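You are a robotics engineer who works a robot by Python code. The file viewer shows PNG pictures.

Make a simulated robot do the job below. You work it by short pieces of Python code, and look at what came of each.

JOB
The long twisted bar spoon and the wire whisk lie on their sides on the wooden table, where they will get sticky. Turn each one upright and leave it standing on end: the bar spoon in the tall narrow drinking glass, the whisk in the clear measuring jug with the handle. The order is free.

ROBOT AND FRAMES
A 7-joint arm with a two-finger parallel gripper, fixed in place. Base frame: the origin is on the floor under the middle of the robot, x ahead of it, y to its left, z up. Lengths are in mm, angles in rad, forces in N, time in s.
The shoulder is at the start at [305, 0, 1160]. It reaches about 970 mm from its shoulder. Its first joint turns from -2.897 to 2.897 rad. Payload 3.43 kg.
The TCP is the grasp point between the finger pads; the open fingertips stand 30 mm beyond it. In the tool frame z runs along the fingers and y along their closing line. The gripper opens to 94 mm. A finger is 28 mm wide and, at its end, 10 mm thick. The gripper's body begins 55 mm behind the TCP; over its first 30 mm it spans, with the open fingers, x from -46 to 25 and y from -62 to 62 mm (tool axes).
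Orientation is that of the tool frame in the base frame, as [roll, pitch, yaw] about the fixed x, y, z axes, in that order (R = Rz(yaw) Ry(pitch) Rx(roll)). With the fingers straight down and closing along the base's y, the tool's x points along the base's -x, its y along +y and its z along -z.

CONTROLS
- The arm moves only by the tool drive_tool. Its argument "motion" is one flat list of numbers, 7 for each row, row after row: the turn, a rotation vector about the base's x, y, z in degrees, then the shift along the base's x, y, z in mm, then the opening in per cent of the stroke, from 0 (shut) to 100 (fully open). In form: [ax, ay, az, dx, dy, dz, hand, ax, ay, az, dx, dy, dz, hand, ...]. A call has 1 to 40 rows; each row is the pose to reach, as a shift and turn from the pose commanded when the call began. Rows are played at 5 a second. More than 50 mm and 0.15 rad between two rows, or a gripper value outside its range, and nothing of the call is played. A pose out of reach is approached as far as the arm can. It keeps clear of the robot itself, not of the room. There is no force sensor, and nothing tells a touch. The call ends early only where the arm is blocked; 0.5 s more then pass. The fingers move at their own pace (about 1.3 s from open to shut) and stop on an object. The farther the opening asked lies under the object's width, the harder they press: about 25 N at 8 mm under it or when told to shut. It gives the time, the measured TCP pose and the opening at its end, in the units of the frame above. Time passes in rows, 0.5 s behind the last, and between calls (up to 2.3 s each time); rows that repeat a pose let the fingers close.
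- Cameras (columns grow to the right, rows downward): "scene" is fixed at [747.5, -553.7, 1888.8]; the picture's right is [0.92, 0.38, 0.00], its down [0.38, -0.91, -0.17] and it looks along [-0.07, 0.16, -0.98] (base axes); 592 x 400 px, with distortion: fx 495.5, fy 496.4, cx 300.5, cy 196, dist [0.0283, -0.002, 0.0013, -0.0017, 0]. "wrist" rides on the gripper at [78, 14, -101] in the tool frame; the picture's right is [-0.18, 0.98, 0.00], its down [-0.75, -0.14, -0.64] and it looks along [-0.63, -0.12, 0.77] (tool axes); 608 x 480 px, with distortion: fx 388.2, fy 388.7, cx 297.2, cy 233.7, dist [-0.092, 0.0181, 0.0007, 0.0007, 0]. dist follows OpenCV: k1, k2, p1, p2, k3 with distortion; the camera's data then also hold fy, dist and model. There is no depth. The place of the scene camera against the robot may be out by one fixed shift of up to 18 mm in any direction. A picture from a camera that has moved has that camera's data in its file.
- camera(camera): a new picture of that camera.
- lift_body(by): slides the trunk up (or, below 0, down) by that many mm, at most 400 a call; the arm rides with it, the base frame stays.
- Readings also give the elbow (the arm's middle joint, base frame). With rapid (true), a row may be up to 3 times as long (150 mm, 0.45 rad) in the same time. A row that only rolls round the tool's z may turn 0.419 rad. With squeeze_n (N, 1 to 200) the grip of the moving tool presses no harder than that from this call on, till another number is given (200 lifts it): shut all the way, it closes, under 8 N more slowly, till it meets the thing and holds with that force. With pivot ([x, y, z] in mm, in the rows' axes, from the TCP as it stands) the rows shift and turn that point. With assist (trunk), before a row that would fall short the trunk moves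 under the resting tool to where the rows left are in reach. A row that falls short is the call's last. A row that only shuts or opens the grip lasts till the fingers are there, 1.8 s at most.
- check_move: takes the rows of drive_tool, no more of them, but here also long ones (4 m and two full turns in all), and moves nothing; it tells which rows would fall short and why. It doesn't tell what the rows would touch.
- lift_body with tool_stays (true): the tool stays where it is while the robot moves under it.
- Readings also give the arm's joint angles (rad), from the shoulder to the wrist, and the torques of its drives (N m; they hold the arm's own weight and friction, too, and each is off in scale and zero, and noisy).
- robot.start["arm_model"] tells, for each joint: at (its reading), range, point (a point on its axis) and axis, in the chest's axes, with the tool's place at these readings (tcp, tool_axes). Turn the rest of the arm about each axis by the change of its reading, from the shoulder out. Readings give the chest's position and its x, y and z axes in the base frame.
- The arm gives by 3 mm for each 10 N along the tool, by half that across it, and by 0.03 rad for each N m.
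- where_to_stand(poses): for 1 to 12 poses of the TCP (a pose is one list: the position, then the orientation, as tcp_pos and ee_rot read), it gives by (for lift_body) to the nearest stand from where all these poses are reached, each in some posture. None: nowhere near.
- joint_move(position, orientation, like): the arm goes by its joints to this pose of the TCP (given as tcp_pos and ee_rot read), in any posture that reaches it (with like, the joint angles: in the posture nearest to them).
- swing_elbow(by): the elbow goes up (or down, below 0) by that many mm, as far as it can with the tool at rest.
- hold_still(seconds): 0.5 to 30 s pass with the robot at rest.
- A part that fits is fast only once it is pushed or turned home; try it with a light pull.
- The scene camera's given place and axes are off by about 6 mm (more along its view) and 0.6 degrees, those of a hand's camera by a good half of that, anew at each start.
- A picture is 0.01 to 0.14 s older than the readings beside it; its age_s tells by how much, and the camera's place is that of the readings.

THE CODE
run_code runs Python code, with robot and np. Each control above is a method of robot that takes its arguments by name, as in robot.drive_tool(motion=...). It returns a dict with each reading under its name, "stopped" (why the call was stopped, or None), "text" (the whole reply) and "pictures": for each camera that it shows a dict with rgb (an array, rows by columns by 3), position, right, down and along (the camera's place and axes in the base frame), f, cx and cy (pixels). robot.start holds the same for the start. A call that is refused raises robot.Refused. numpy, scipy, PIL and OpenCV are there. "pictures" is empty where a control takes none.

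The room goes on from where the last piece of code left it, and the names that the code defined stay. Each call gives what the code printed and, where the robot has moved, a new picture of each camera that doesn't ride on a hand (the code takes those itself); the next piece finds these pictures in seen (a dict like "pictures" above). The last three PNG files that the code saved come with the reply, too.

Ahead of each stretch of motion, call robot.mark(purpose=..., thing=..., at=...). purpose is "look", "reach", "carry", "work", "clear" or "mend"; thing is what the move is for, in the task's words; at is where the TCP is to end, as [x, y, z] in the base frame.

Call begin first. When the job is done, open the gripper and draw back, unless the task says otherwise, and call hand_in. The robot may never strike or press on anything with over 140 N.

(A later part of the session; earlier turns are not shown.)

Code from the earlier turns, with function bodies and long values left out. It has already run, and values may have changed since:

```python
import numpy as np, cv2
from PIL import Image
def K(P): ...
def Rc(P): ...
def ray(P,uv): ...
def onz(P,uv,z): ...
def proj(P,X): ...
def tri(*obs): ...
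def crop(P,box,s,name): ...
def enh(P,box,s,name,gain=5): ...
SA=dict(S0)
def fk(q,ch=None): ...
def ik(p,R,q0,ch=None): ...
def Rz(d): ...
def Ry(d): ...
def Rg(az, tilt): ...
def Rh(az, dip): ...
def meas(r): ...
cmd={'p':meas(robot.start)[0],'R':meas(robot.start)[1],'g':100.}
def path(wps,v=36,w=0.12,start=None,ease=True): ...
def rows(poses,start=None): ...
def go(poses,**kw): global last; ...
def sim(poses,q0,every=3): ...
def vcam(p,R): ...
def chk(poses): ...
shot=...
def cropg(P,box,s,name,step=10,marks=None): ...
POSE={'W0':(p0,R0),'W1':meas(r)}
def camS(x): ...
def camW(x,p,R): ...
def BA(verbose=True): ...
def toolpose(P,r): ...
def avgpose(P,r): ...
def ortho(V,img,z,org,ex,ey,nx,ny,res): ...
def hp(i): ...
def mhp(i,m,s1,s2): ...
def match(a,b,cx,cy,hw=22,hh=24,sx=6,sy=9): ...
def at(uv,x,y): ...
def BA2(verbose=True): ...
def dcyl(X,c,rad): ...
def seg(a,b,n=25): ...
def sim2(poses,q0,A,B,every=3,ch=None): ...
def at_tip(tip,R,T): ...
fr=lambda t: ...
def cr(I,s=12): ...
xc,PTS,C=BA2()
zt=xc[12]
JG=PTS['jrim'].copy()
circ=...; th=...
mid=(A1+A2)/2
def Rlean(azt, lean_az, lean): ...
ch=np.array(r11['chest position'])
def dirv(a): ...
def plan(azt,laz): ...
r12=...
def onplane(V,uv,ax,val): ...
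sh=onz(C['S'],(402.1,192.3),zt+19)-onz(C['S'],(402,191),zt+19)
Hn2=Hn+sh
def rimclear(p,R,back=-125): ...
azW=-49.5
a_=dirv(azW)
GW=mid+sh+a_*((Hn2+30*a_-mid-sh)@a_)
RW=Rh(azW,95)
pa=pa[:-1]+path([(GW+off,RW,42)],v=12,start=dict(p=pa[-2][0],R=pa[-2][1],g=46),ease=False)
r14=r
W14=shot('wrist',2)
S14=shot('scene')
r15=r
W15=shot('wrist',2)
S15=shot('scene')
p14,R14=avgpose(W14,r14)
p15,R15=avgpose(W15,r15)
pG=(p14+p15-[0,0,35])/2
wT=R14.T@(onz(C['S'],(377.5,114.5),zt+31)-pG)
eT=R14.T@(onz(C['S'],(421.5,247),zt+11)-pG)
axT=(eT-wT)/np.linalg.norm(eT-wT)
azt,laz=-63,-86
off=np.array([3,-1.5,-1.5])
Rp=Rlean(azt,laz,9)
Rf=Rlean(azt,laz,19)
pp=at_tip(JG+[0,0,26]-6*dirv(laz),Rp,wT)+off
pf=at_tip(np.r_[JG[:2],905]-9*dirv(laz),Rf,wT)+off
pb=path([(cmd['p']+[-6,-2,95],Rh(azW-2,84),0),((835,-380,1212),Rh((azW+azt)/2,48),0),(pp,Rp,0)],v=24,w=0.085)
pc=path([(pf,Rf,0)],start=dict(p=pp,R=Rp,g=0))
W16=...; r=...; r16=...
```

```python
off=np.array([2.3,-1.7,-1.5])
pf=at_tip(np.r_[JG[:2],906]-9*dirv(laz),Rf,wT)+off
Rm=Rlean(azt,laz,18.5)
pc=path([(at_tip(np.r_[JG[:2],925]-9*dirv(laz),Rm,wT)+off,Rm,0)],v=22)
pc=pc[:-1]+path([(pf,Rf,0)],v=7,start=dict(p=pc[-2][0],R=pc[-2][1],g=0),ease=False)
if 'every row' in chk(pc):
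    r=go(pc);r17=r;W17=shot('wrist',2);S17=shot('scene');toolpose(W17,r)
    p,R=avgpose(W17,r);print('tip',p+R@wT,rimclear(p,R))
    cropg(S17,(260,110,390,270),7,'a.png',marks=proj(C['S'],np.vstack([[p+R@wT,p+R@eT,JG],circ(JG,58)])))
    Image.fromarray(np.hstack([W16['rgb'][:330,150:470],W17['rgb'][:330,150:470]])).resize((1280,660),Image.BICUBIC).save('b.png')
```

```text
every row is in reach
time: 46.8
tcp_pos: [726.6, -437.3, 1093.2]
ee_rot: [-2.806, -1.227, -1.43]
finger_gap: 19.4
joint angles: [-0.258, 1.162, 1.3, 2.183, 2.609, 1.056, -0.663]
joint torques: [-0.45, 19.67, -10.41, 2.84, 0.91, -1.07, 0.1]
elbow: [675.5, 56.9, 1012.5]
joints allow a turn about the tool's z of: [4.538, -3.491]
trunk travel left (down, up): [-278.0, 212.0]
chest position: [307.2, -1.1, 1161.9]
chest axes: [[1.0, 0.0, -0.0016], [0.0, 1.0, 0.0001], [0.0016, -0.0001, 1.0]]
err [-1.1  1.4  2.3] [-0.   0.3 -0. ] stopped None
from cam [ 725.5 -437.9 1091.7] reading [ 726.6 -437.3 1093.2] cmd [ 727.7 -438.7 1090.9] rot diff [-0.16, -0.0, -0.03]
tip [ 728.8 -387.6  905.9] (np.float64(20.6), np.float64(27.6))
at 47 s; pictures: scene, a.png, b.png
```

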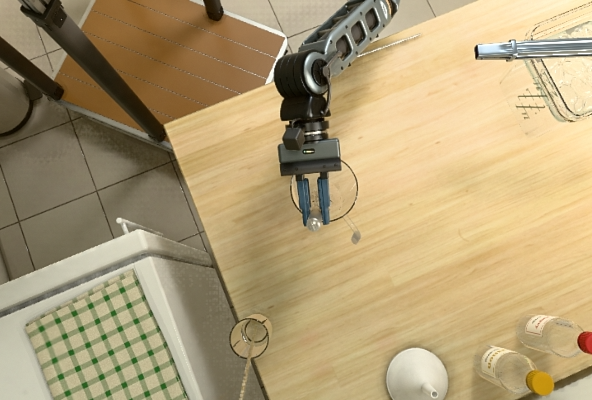

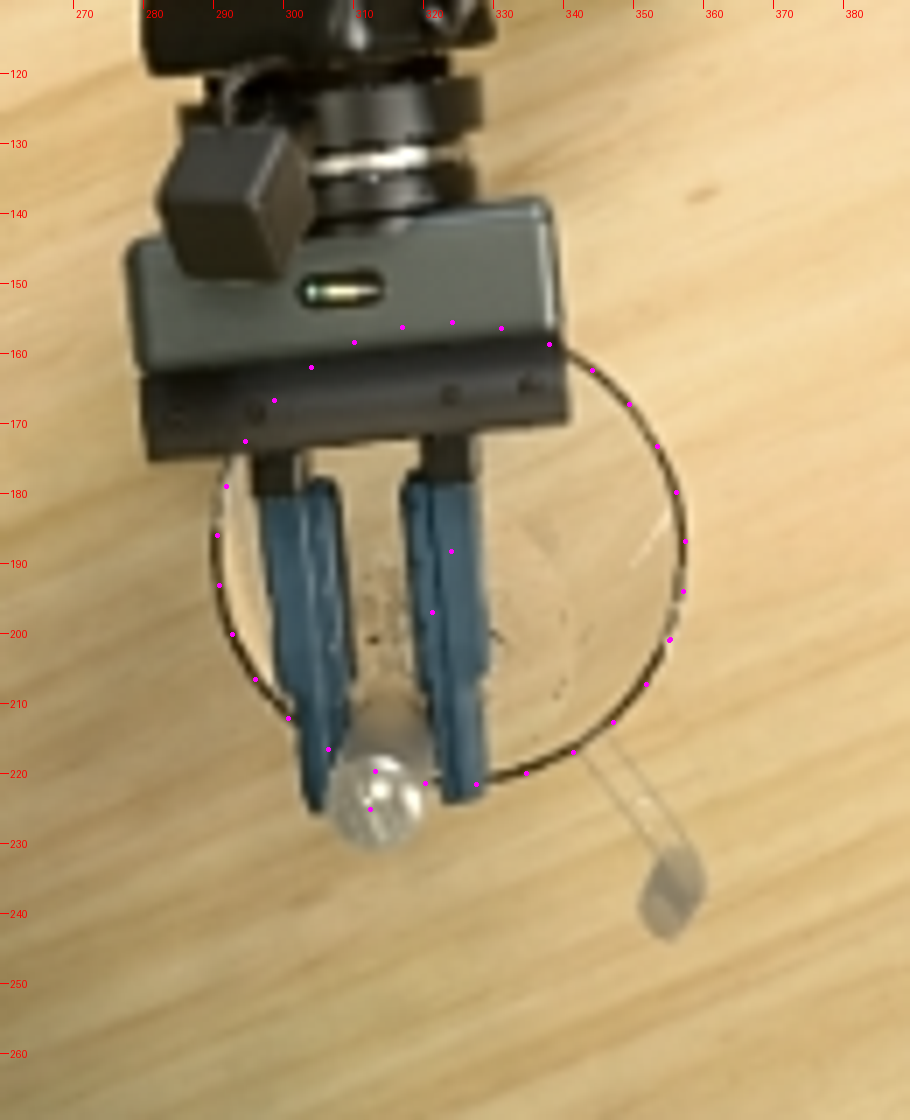

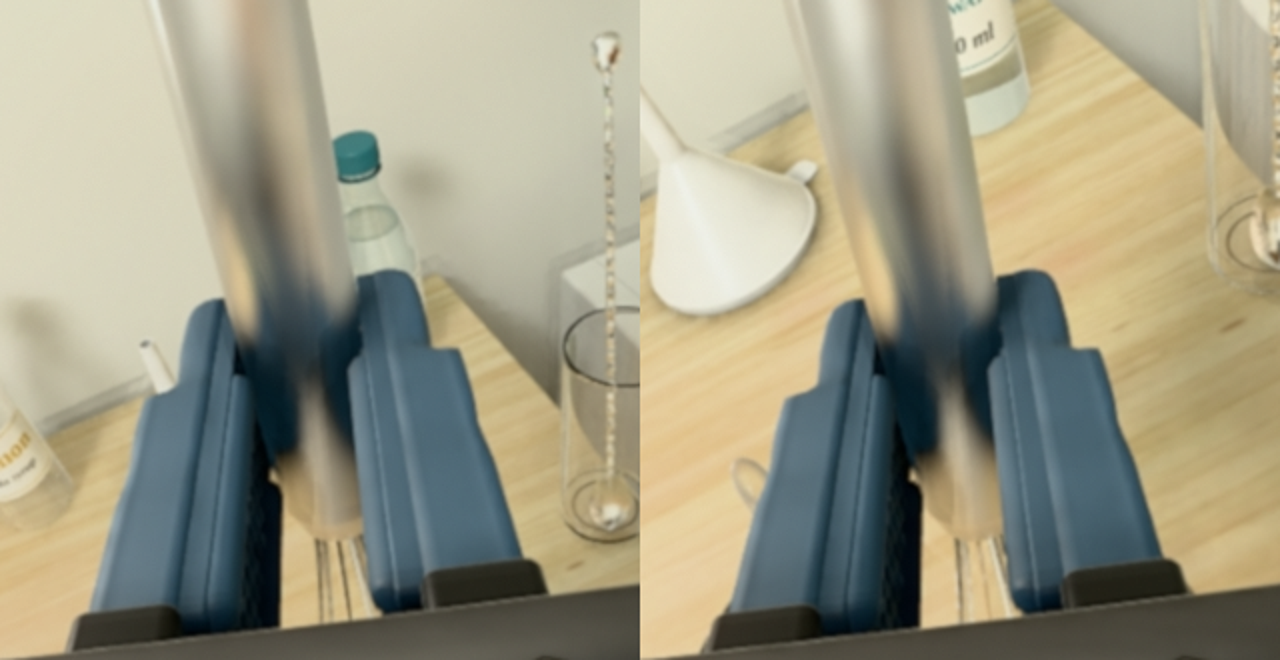

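```python
Rf2=Rlean(azt,laz,20);pf2=at_tip(np.r_[JG[:2],902]-9*dirv(laz),Rf2,wT)+off
r=go(path([(pf2,Rf2,0)],v=3,ease=False));r18=r;W18=shot('wrist',2);S18=shot('scene');toolpose(W18,r)
p,R=avgpose(W18,r);print('tip',p+R@wT,rimclear(p,R))
cropg(S18,(260,130,390,260),6,'a.png',marks=proj(C['S'],np.vstack([[p+R@wT,p+R@eT,JG],circ(JG,58)])))
Image.fromarray(np.hstack([W17['rgb'][:330,150:470],W18['rgb'][:330,150:470]])).resize((1280,660),Image.BICUBIC).save('b.png')
```

```text
time: 47.6
tcp_pos: [726.9, -439.5, 1089.8]
ee_rot: [-2.792, -1.21, -1.447]
finger_gap: 19.3
joint angles: [-0.25, 1.169, 1.304, 2.173, 2.604, 1.061, -0.656]
joint torques: [-0.83, 15.77, -5.51, 0.99, -0.12, 0.4, 0.07]
elbow: [676.5, 55.3, 1016.5]
joints allow a turn about the tool's z of: [4.538, -3.491]
trunk travel left (down, up): [-278.0, 212.0]
chest position: [306.9, -1.0, 1162.1]
chest axes: [[1.0, 0.0, -0.0014], [0.0, 1.0, 0.0], [0.0014, 0.0, 1.0]]
err [-1.1  2.4  3.8] [-0.   0.1 -0.3] stopped None
from cam [ 726.1 -440.9 1090.4] reading [ 726.9 -439.5 1089.8] cmd [ 728.  -441.9 1086. ] rot diff [-0.18, -0.02, 0.11]
tip [ 729.9 -387.   904.5] (np.float64(18.8), np.float64(25.6))
at 48 s; pictures: scene, a.png, b.png
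```

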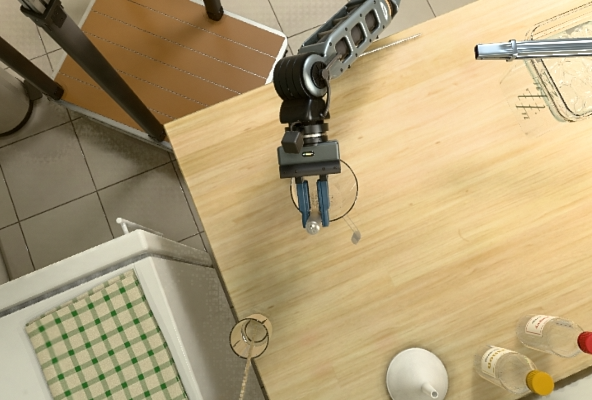

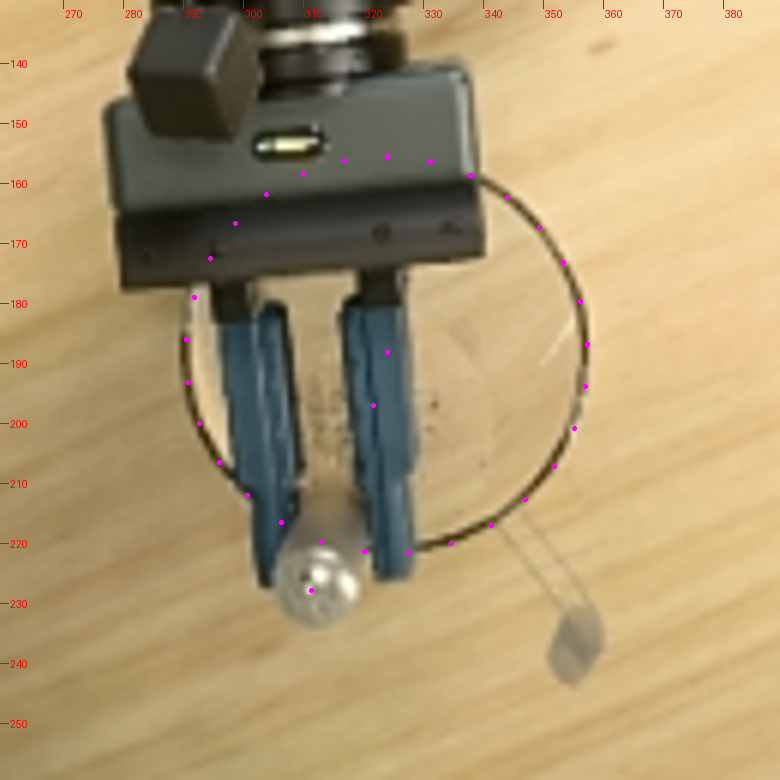

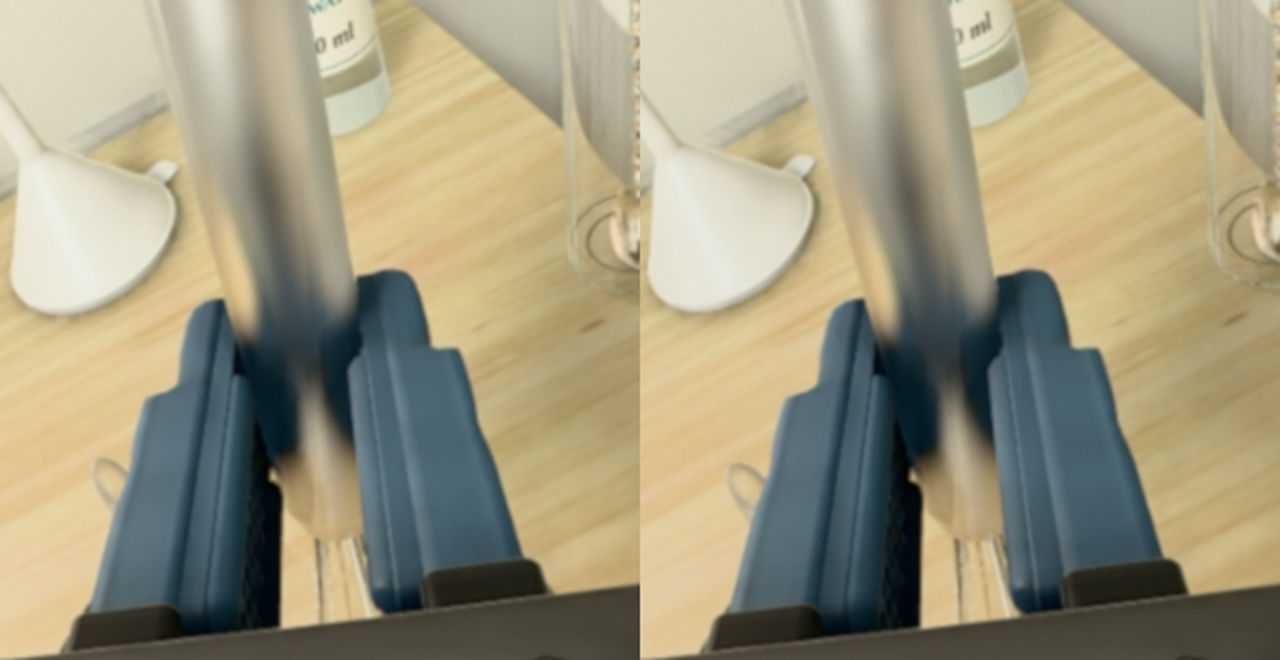

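```python
pr=cmd['p']+[0,0,2];Rr=cmd['R']
pend=pr-85*dirv(azt)+[8,0,90]
robot.mark(purpose='clear',thing='wire whisk',at=[float(x) for x in pend])
r=go([(pr,Rr,0),(pr,Rr,60)]);r19=r;W19=shot('wrist',2);S19=shot('scene')
cropg(S19,(260,130,390,280),6,'a.png',marks=proj(C['S'],circ(JG,58)))
cropg(W19,(0,0,608,360),2,'b.png',20)
```

```text
time: 48.7
tcp_pos: [727.4, -440.0, 1090.5]
ee_rot: [-2.792, -1.21, -1.447]
finger_gap: 56.0
joint angles: [-0.251, 1.168, 1.304, 2.175, 2.606, 1.063, -0.656]
joint torques: [-0.18, 19.07, -10.72, 2.17, 0.76, -0.83, 0.12]
elbow: [675.7, 57.2, 1012.4]
joints allow a turn about the tool's z of: [4.538, -3.491]
trunk travel left (down, up): [-278.0, 212.0]
chest position: [307.1, -1.1, 1161.9]
chest axes: [[1.0, 0.0, -0.0016], [0.0, 1.0, 0.0001], [0.0016, -0.0001, 1.0]]
err [-0.6  1.9  2.5] [-0.   0.1 -0.3] stopped None
at 49 s; pictures: scene, a.png, b.png
```

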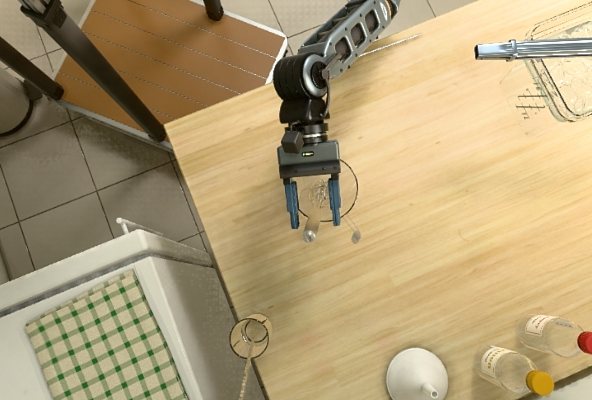

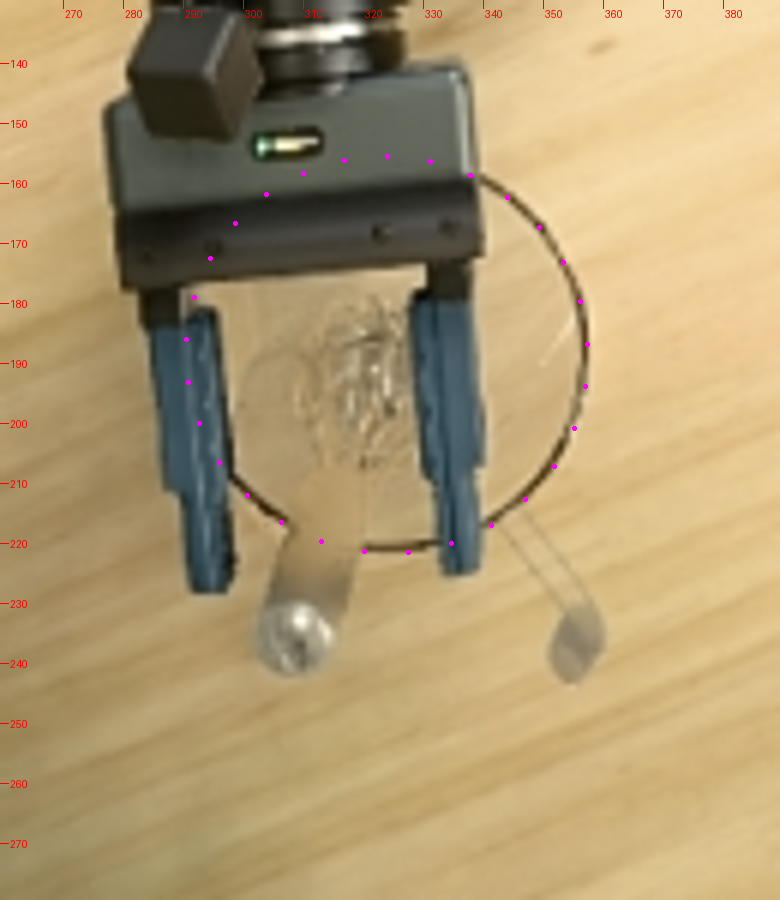

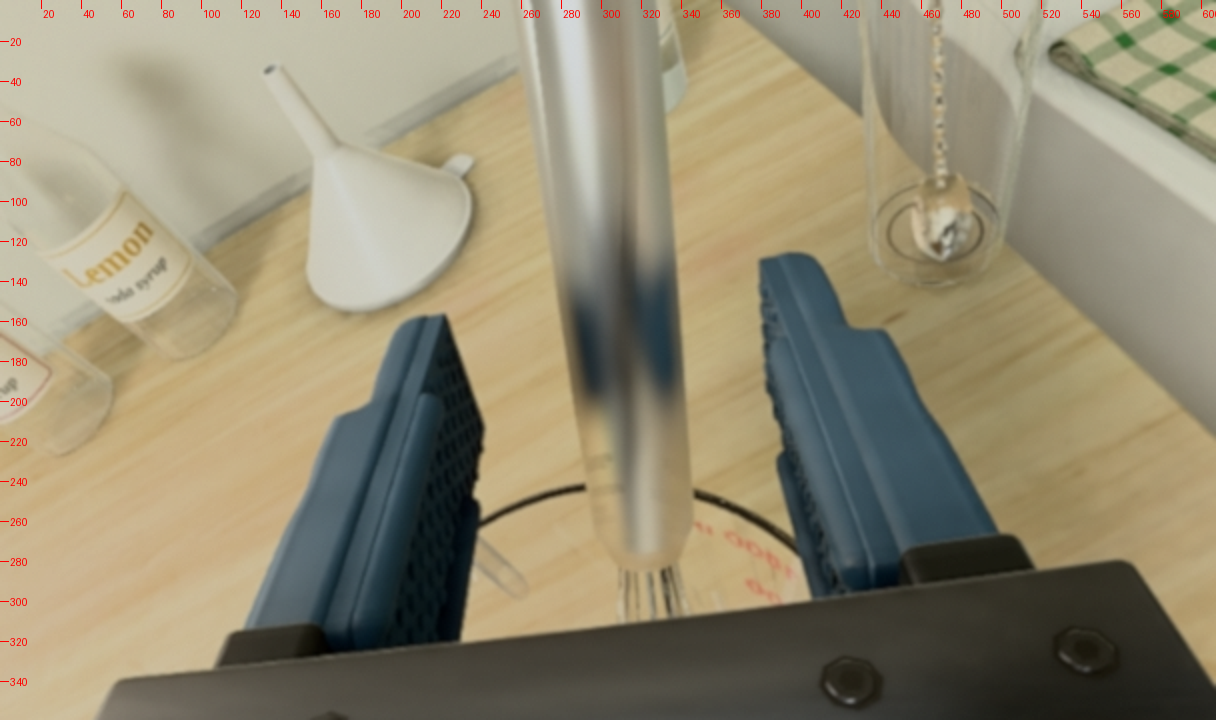

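```python
pend=pr-75*dirv(azt)+[22,8,115]
ps=path([(pr-38*Rr[:,2]+[0,0,8],Rr,72),(pend,Rh(azt,32),100)],v=24,w=0.08)
print([rimclear(p,R) for p,R,g in ps])
sim2(ps,r19['joint angles'],np.array([0,40,30.]),np.array([-46,62,-55.]),2,np.array(r19['chest position']))
if 'every row' in chk(ps):
    robot.mark(purpose='clear',thing='wire whisk',at=[float(x) for x in pend])
    r=go(ps);r20=r;W20=shot('wrist',2);S20=shot('scene')
    cropg(S20,(200,130,390,400),4,'a.png',marks=proj(C['S'],np.vstack([circ(JG,58),circ(PTS['grim'],31.5)[::2]])))
    cropg(W20,(0,0,608,360),3,'b.png',20)
```

```text
[(np.float64(20.0), np.float64(25.1)), (np.float64(28.8), np.float64(29.8)), (np.float64(42.6), np.float64(39.7)), (np.float64(61.1), np.float64(52.3)), (np.float64(81.9), np.float64(68.2)), (np.float64(104.5), np.float64(86.7)), (np.float64(128.8), np.float64(107.6)), (np.float64(148.0), np.float64(124.9)), (np.float64(157.2), np.float64(133.2))]
0 [ 724.  -435.9 1090.9] [-0.26, 1.17, 1.3, 2.19, 2.6, 1.07, -0.66] 0.0 elb [ 677.2   59.5 1014.1] tip [ 701.9 -478.2 1076.1] obj-jug 26 obj-gl 165 arm-jug 67
2 [ 710.8 -409.9 1109.3] [-0.31, 1.19, 1.28, 2.27, 2.55, 1.12, -0.67] 0.0 elb [ 677.2   78.9 1023.4] tip [ 688.7 -452.2 1094.5] obj-jug 45 obj-gl 195 arm-jug 85
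4 [ 711.1 -388.6 1139. ] [-0.33, 1.28, 1.19, 2.27, 2.36, 1.19, -0.69] 0.0 elb [ 686.8   89.9 1061.2] tip [ 688.3 -430.3 1123.6] obj-jug 78 obj-gl 224 arm-jug 119
6 [ 713.3 -372.4 1177.8] [-0.32, 1.38, 1.09, 2.23, 2.15, 1.27, -0.7] 0.0 elb [ 694.9   94.2 1104.8] tip [ 689.6 -413.6 1162.1] obj-jug 120 obj-gl 254 arm-jug 163
8 [ 715.9 -367.1 1203. ] [-0.31, 1.44, 1.04, 2.19, 2.03, 1.31, -0.7] 0.0 elb [ 698.4   92.1 1130.8] tip [ 691.8 -407.9 1187.1] obj-jug 145 obj-gl 271 arm-jug 191
every row is in reach
time: 51.0
tcp_pos: [713.6, -367.2, 1205.0]
ee_rot: [-3.132, -1.006, -1.107]
finger_gap: 92.8
joint angles: [-0.318, 1.461, 1.038, 2.19, 2.021, 1.306, -0.71]
joint torques: [0.52, 19.19, -9.78, -0.86, 0.79, -0.93, 0.12]
elbow: [700.7, 91.6, 1136.9]
joints allow a turn about the tool's z of: [2.094, -2.793]
trunk travel left (down, up): [-278.0, 212.0]
chest position: [307.2, -0.9, 1161.9]
chest axes: [[1.0, 0.0, -0.0016], [0.0, 1.0, 0.0], [0.0016, 0.0, 1.0]]
err [-2.3 -0.1  2. ] [ 0.5 -0.1  0. ] stopped None
at 51 s; pictures: scene, a.png, b.png
```

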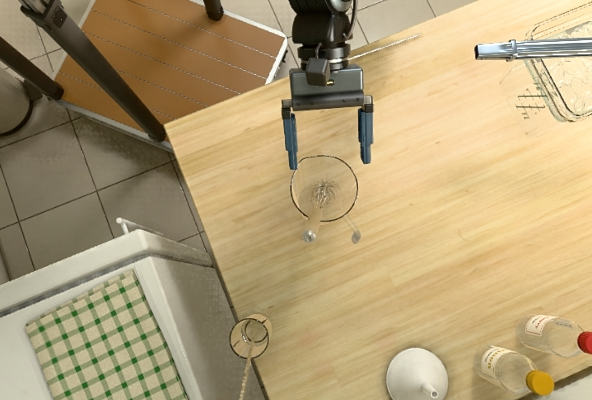

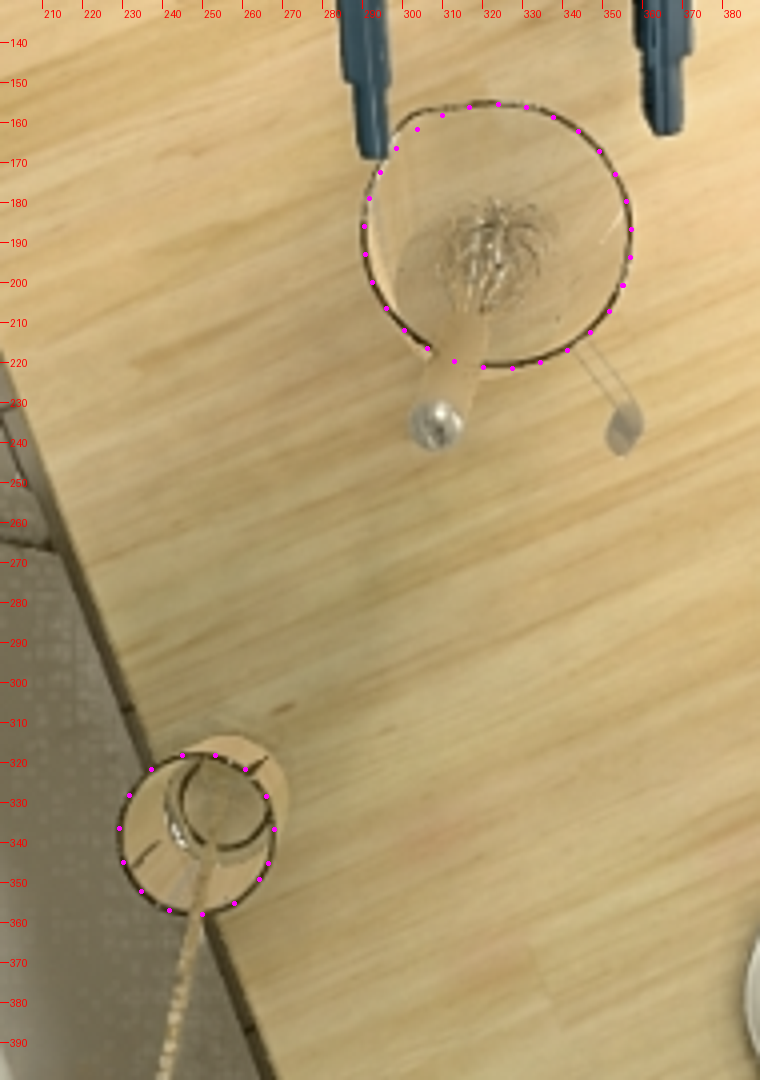

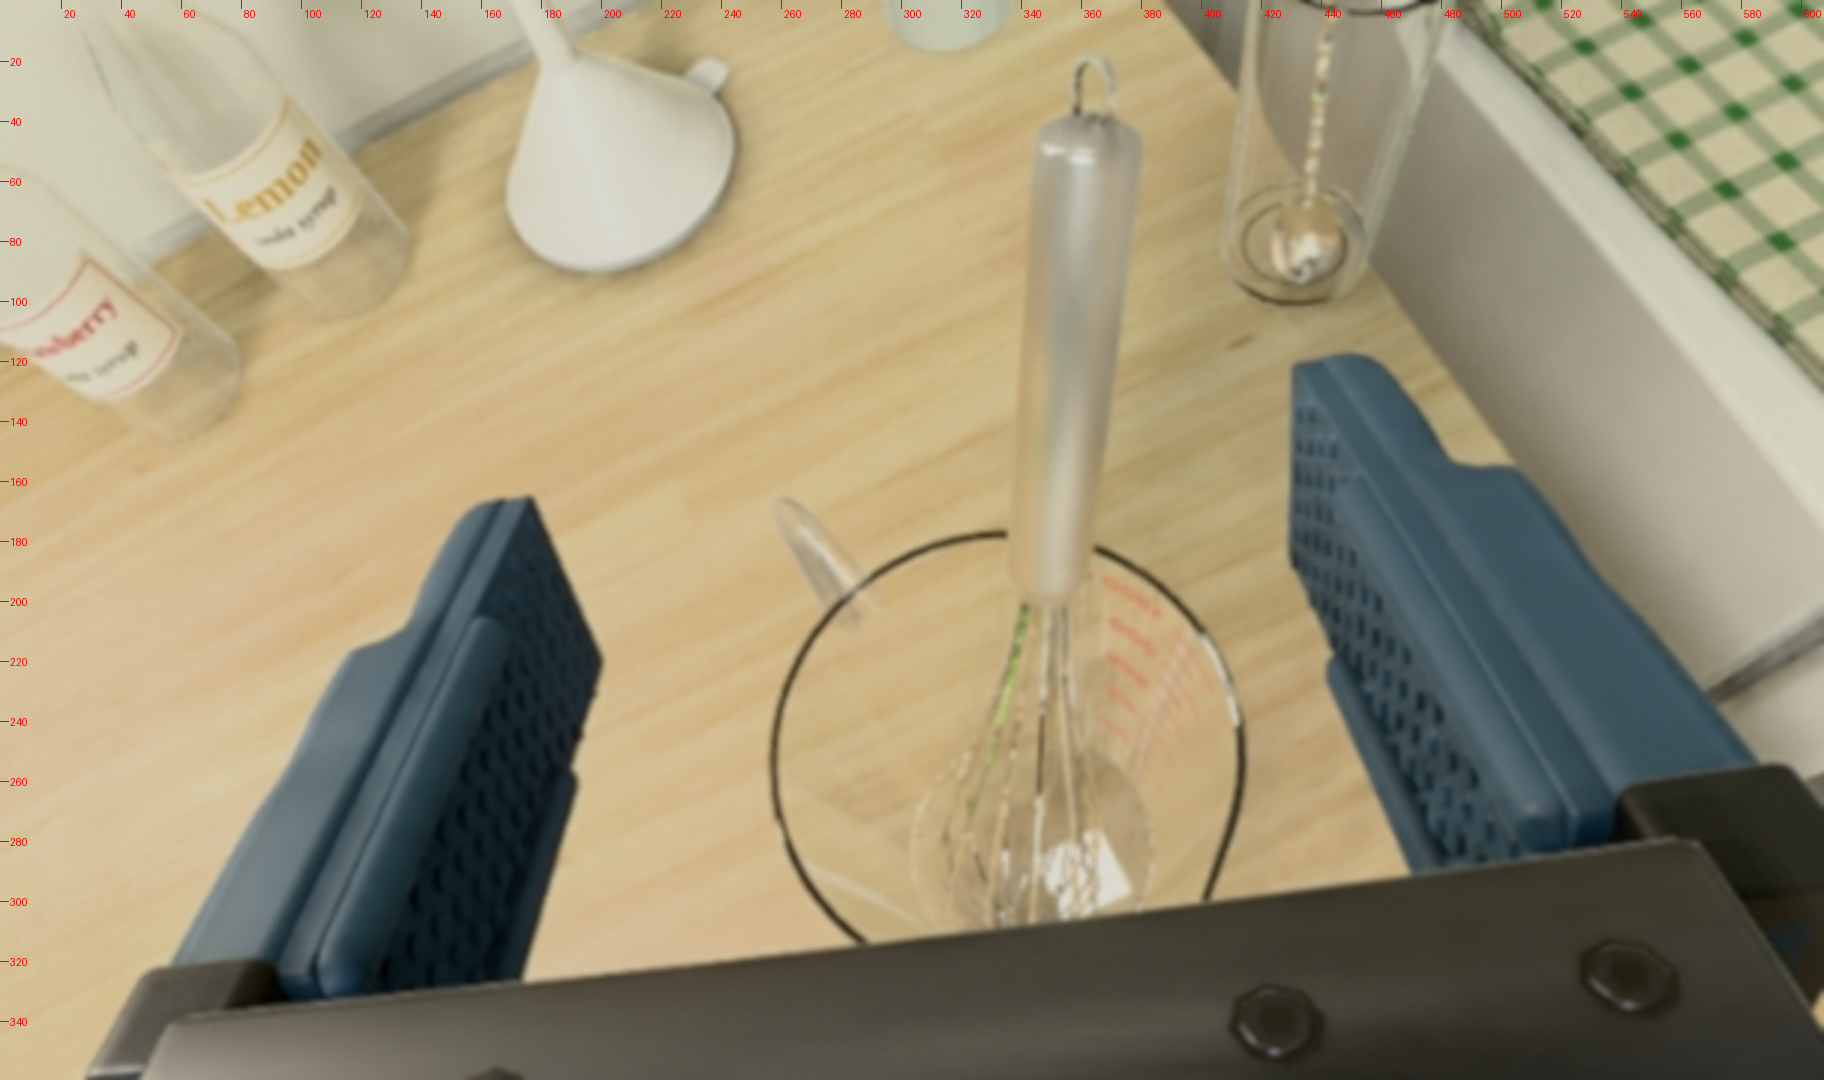

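```python
V=camW(xc,*avgpose(W20,r20))
top,e=tri((C['S'],(308.3,235.5)),(V,(363.5,42)));print('whisk top',top,e)
tip=onz(C['S'],(323,189),904);d=top-tip;print('whisk tip',tip,'len',np.linalg.norm(d),'lean',np.degrees(np.arccos(d[2]/np.linalg.norm(d))))
V16=camW(xc,*avgpose(W16,r16));V8=camW(xc,*POSE['W8'])
print('spoon knob',tri((V16,(453,25)),(V8,(317,3))),'bowl',tri((V16,(455,260)),(V,(434,90))))
a=S20['rgb'].astype(float);b=SA['rgb'].astype(float)
Image.fromarray(np.hstack([SA['rgb'],S20['rgb'],np.clip(128+2*(a-b),0,255).astype(np.uint8)])).save('a.png')
print('whisk change since release',np.abs(S20['rgb'][228:245,300:318].astype(float)-S19['rgb'][228:245,300:318]).mean())
```

```text
whisk top [ 735.9 -491.7 1148.6] [0.3, 0.3]
whisk tip [ 726.  -370.8  904. ] len 272.9833517124765 lean 26.38249471040946
spoon knob (array([ 734.1, -733.5, 1177.6]), [2.0, 2.0]) bowl (array([ 702.2, -659.3,  905.2]), [0.5, 0.5])
whisk change since release 9.990196078431373
at 51 s; pictures: a.png
```

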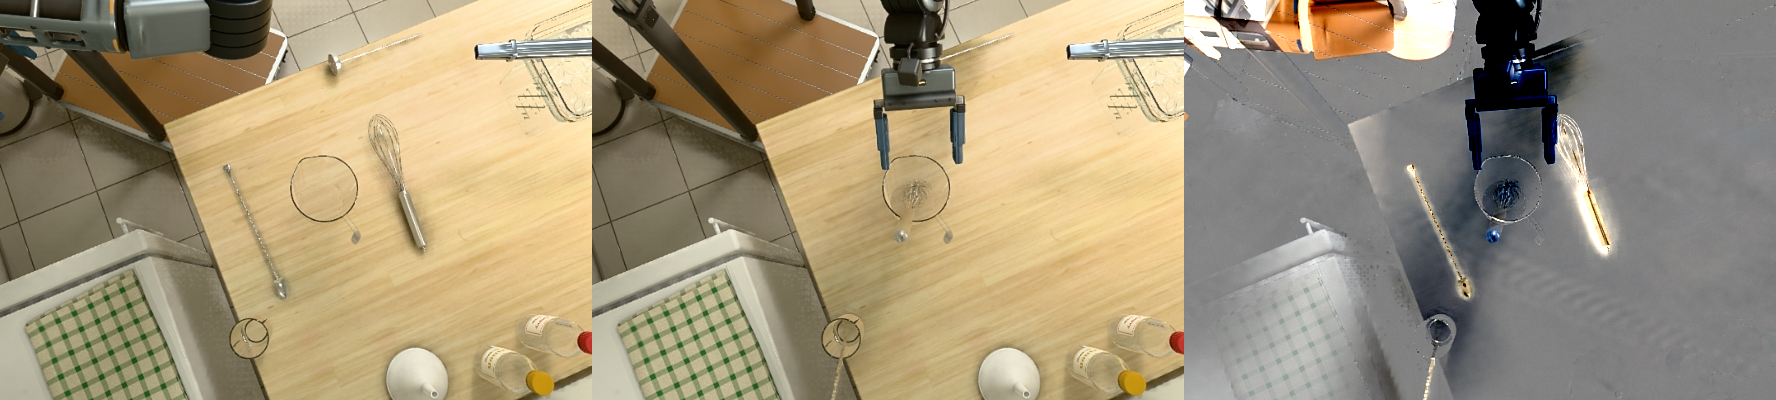

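Request:
hand_in()

```text
Handed in.
```

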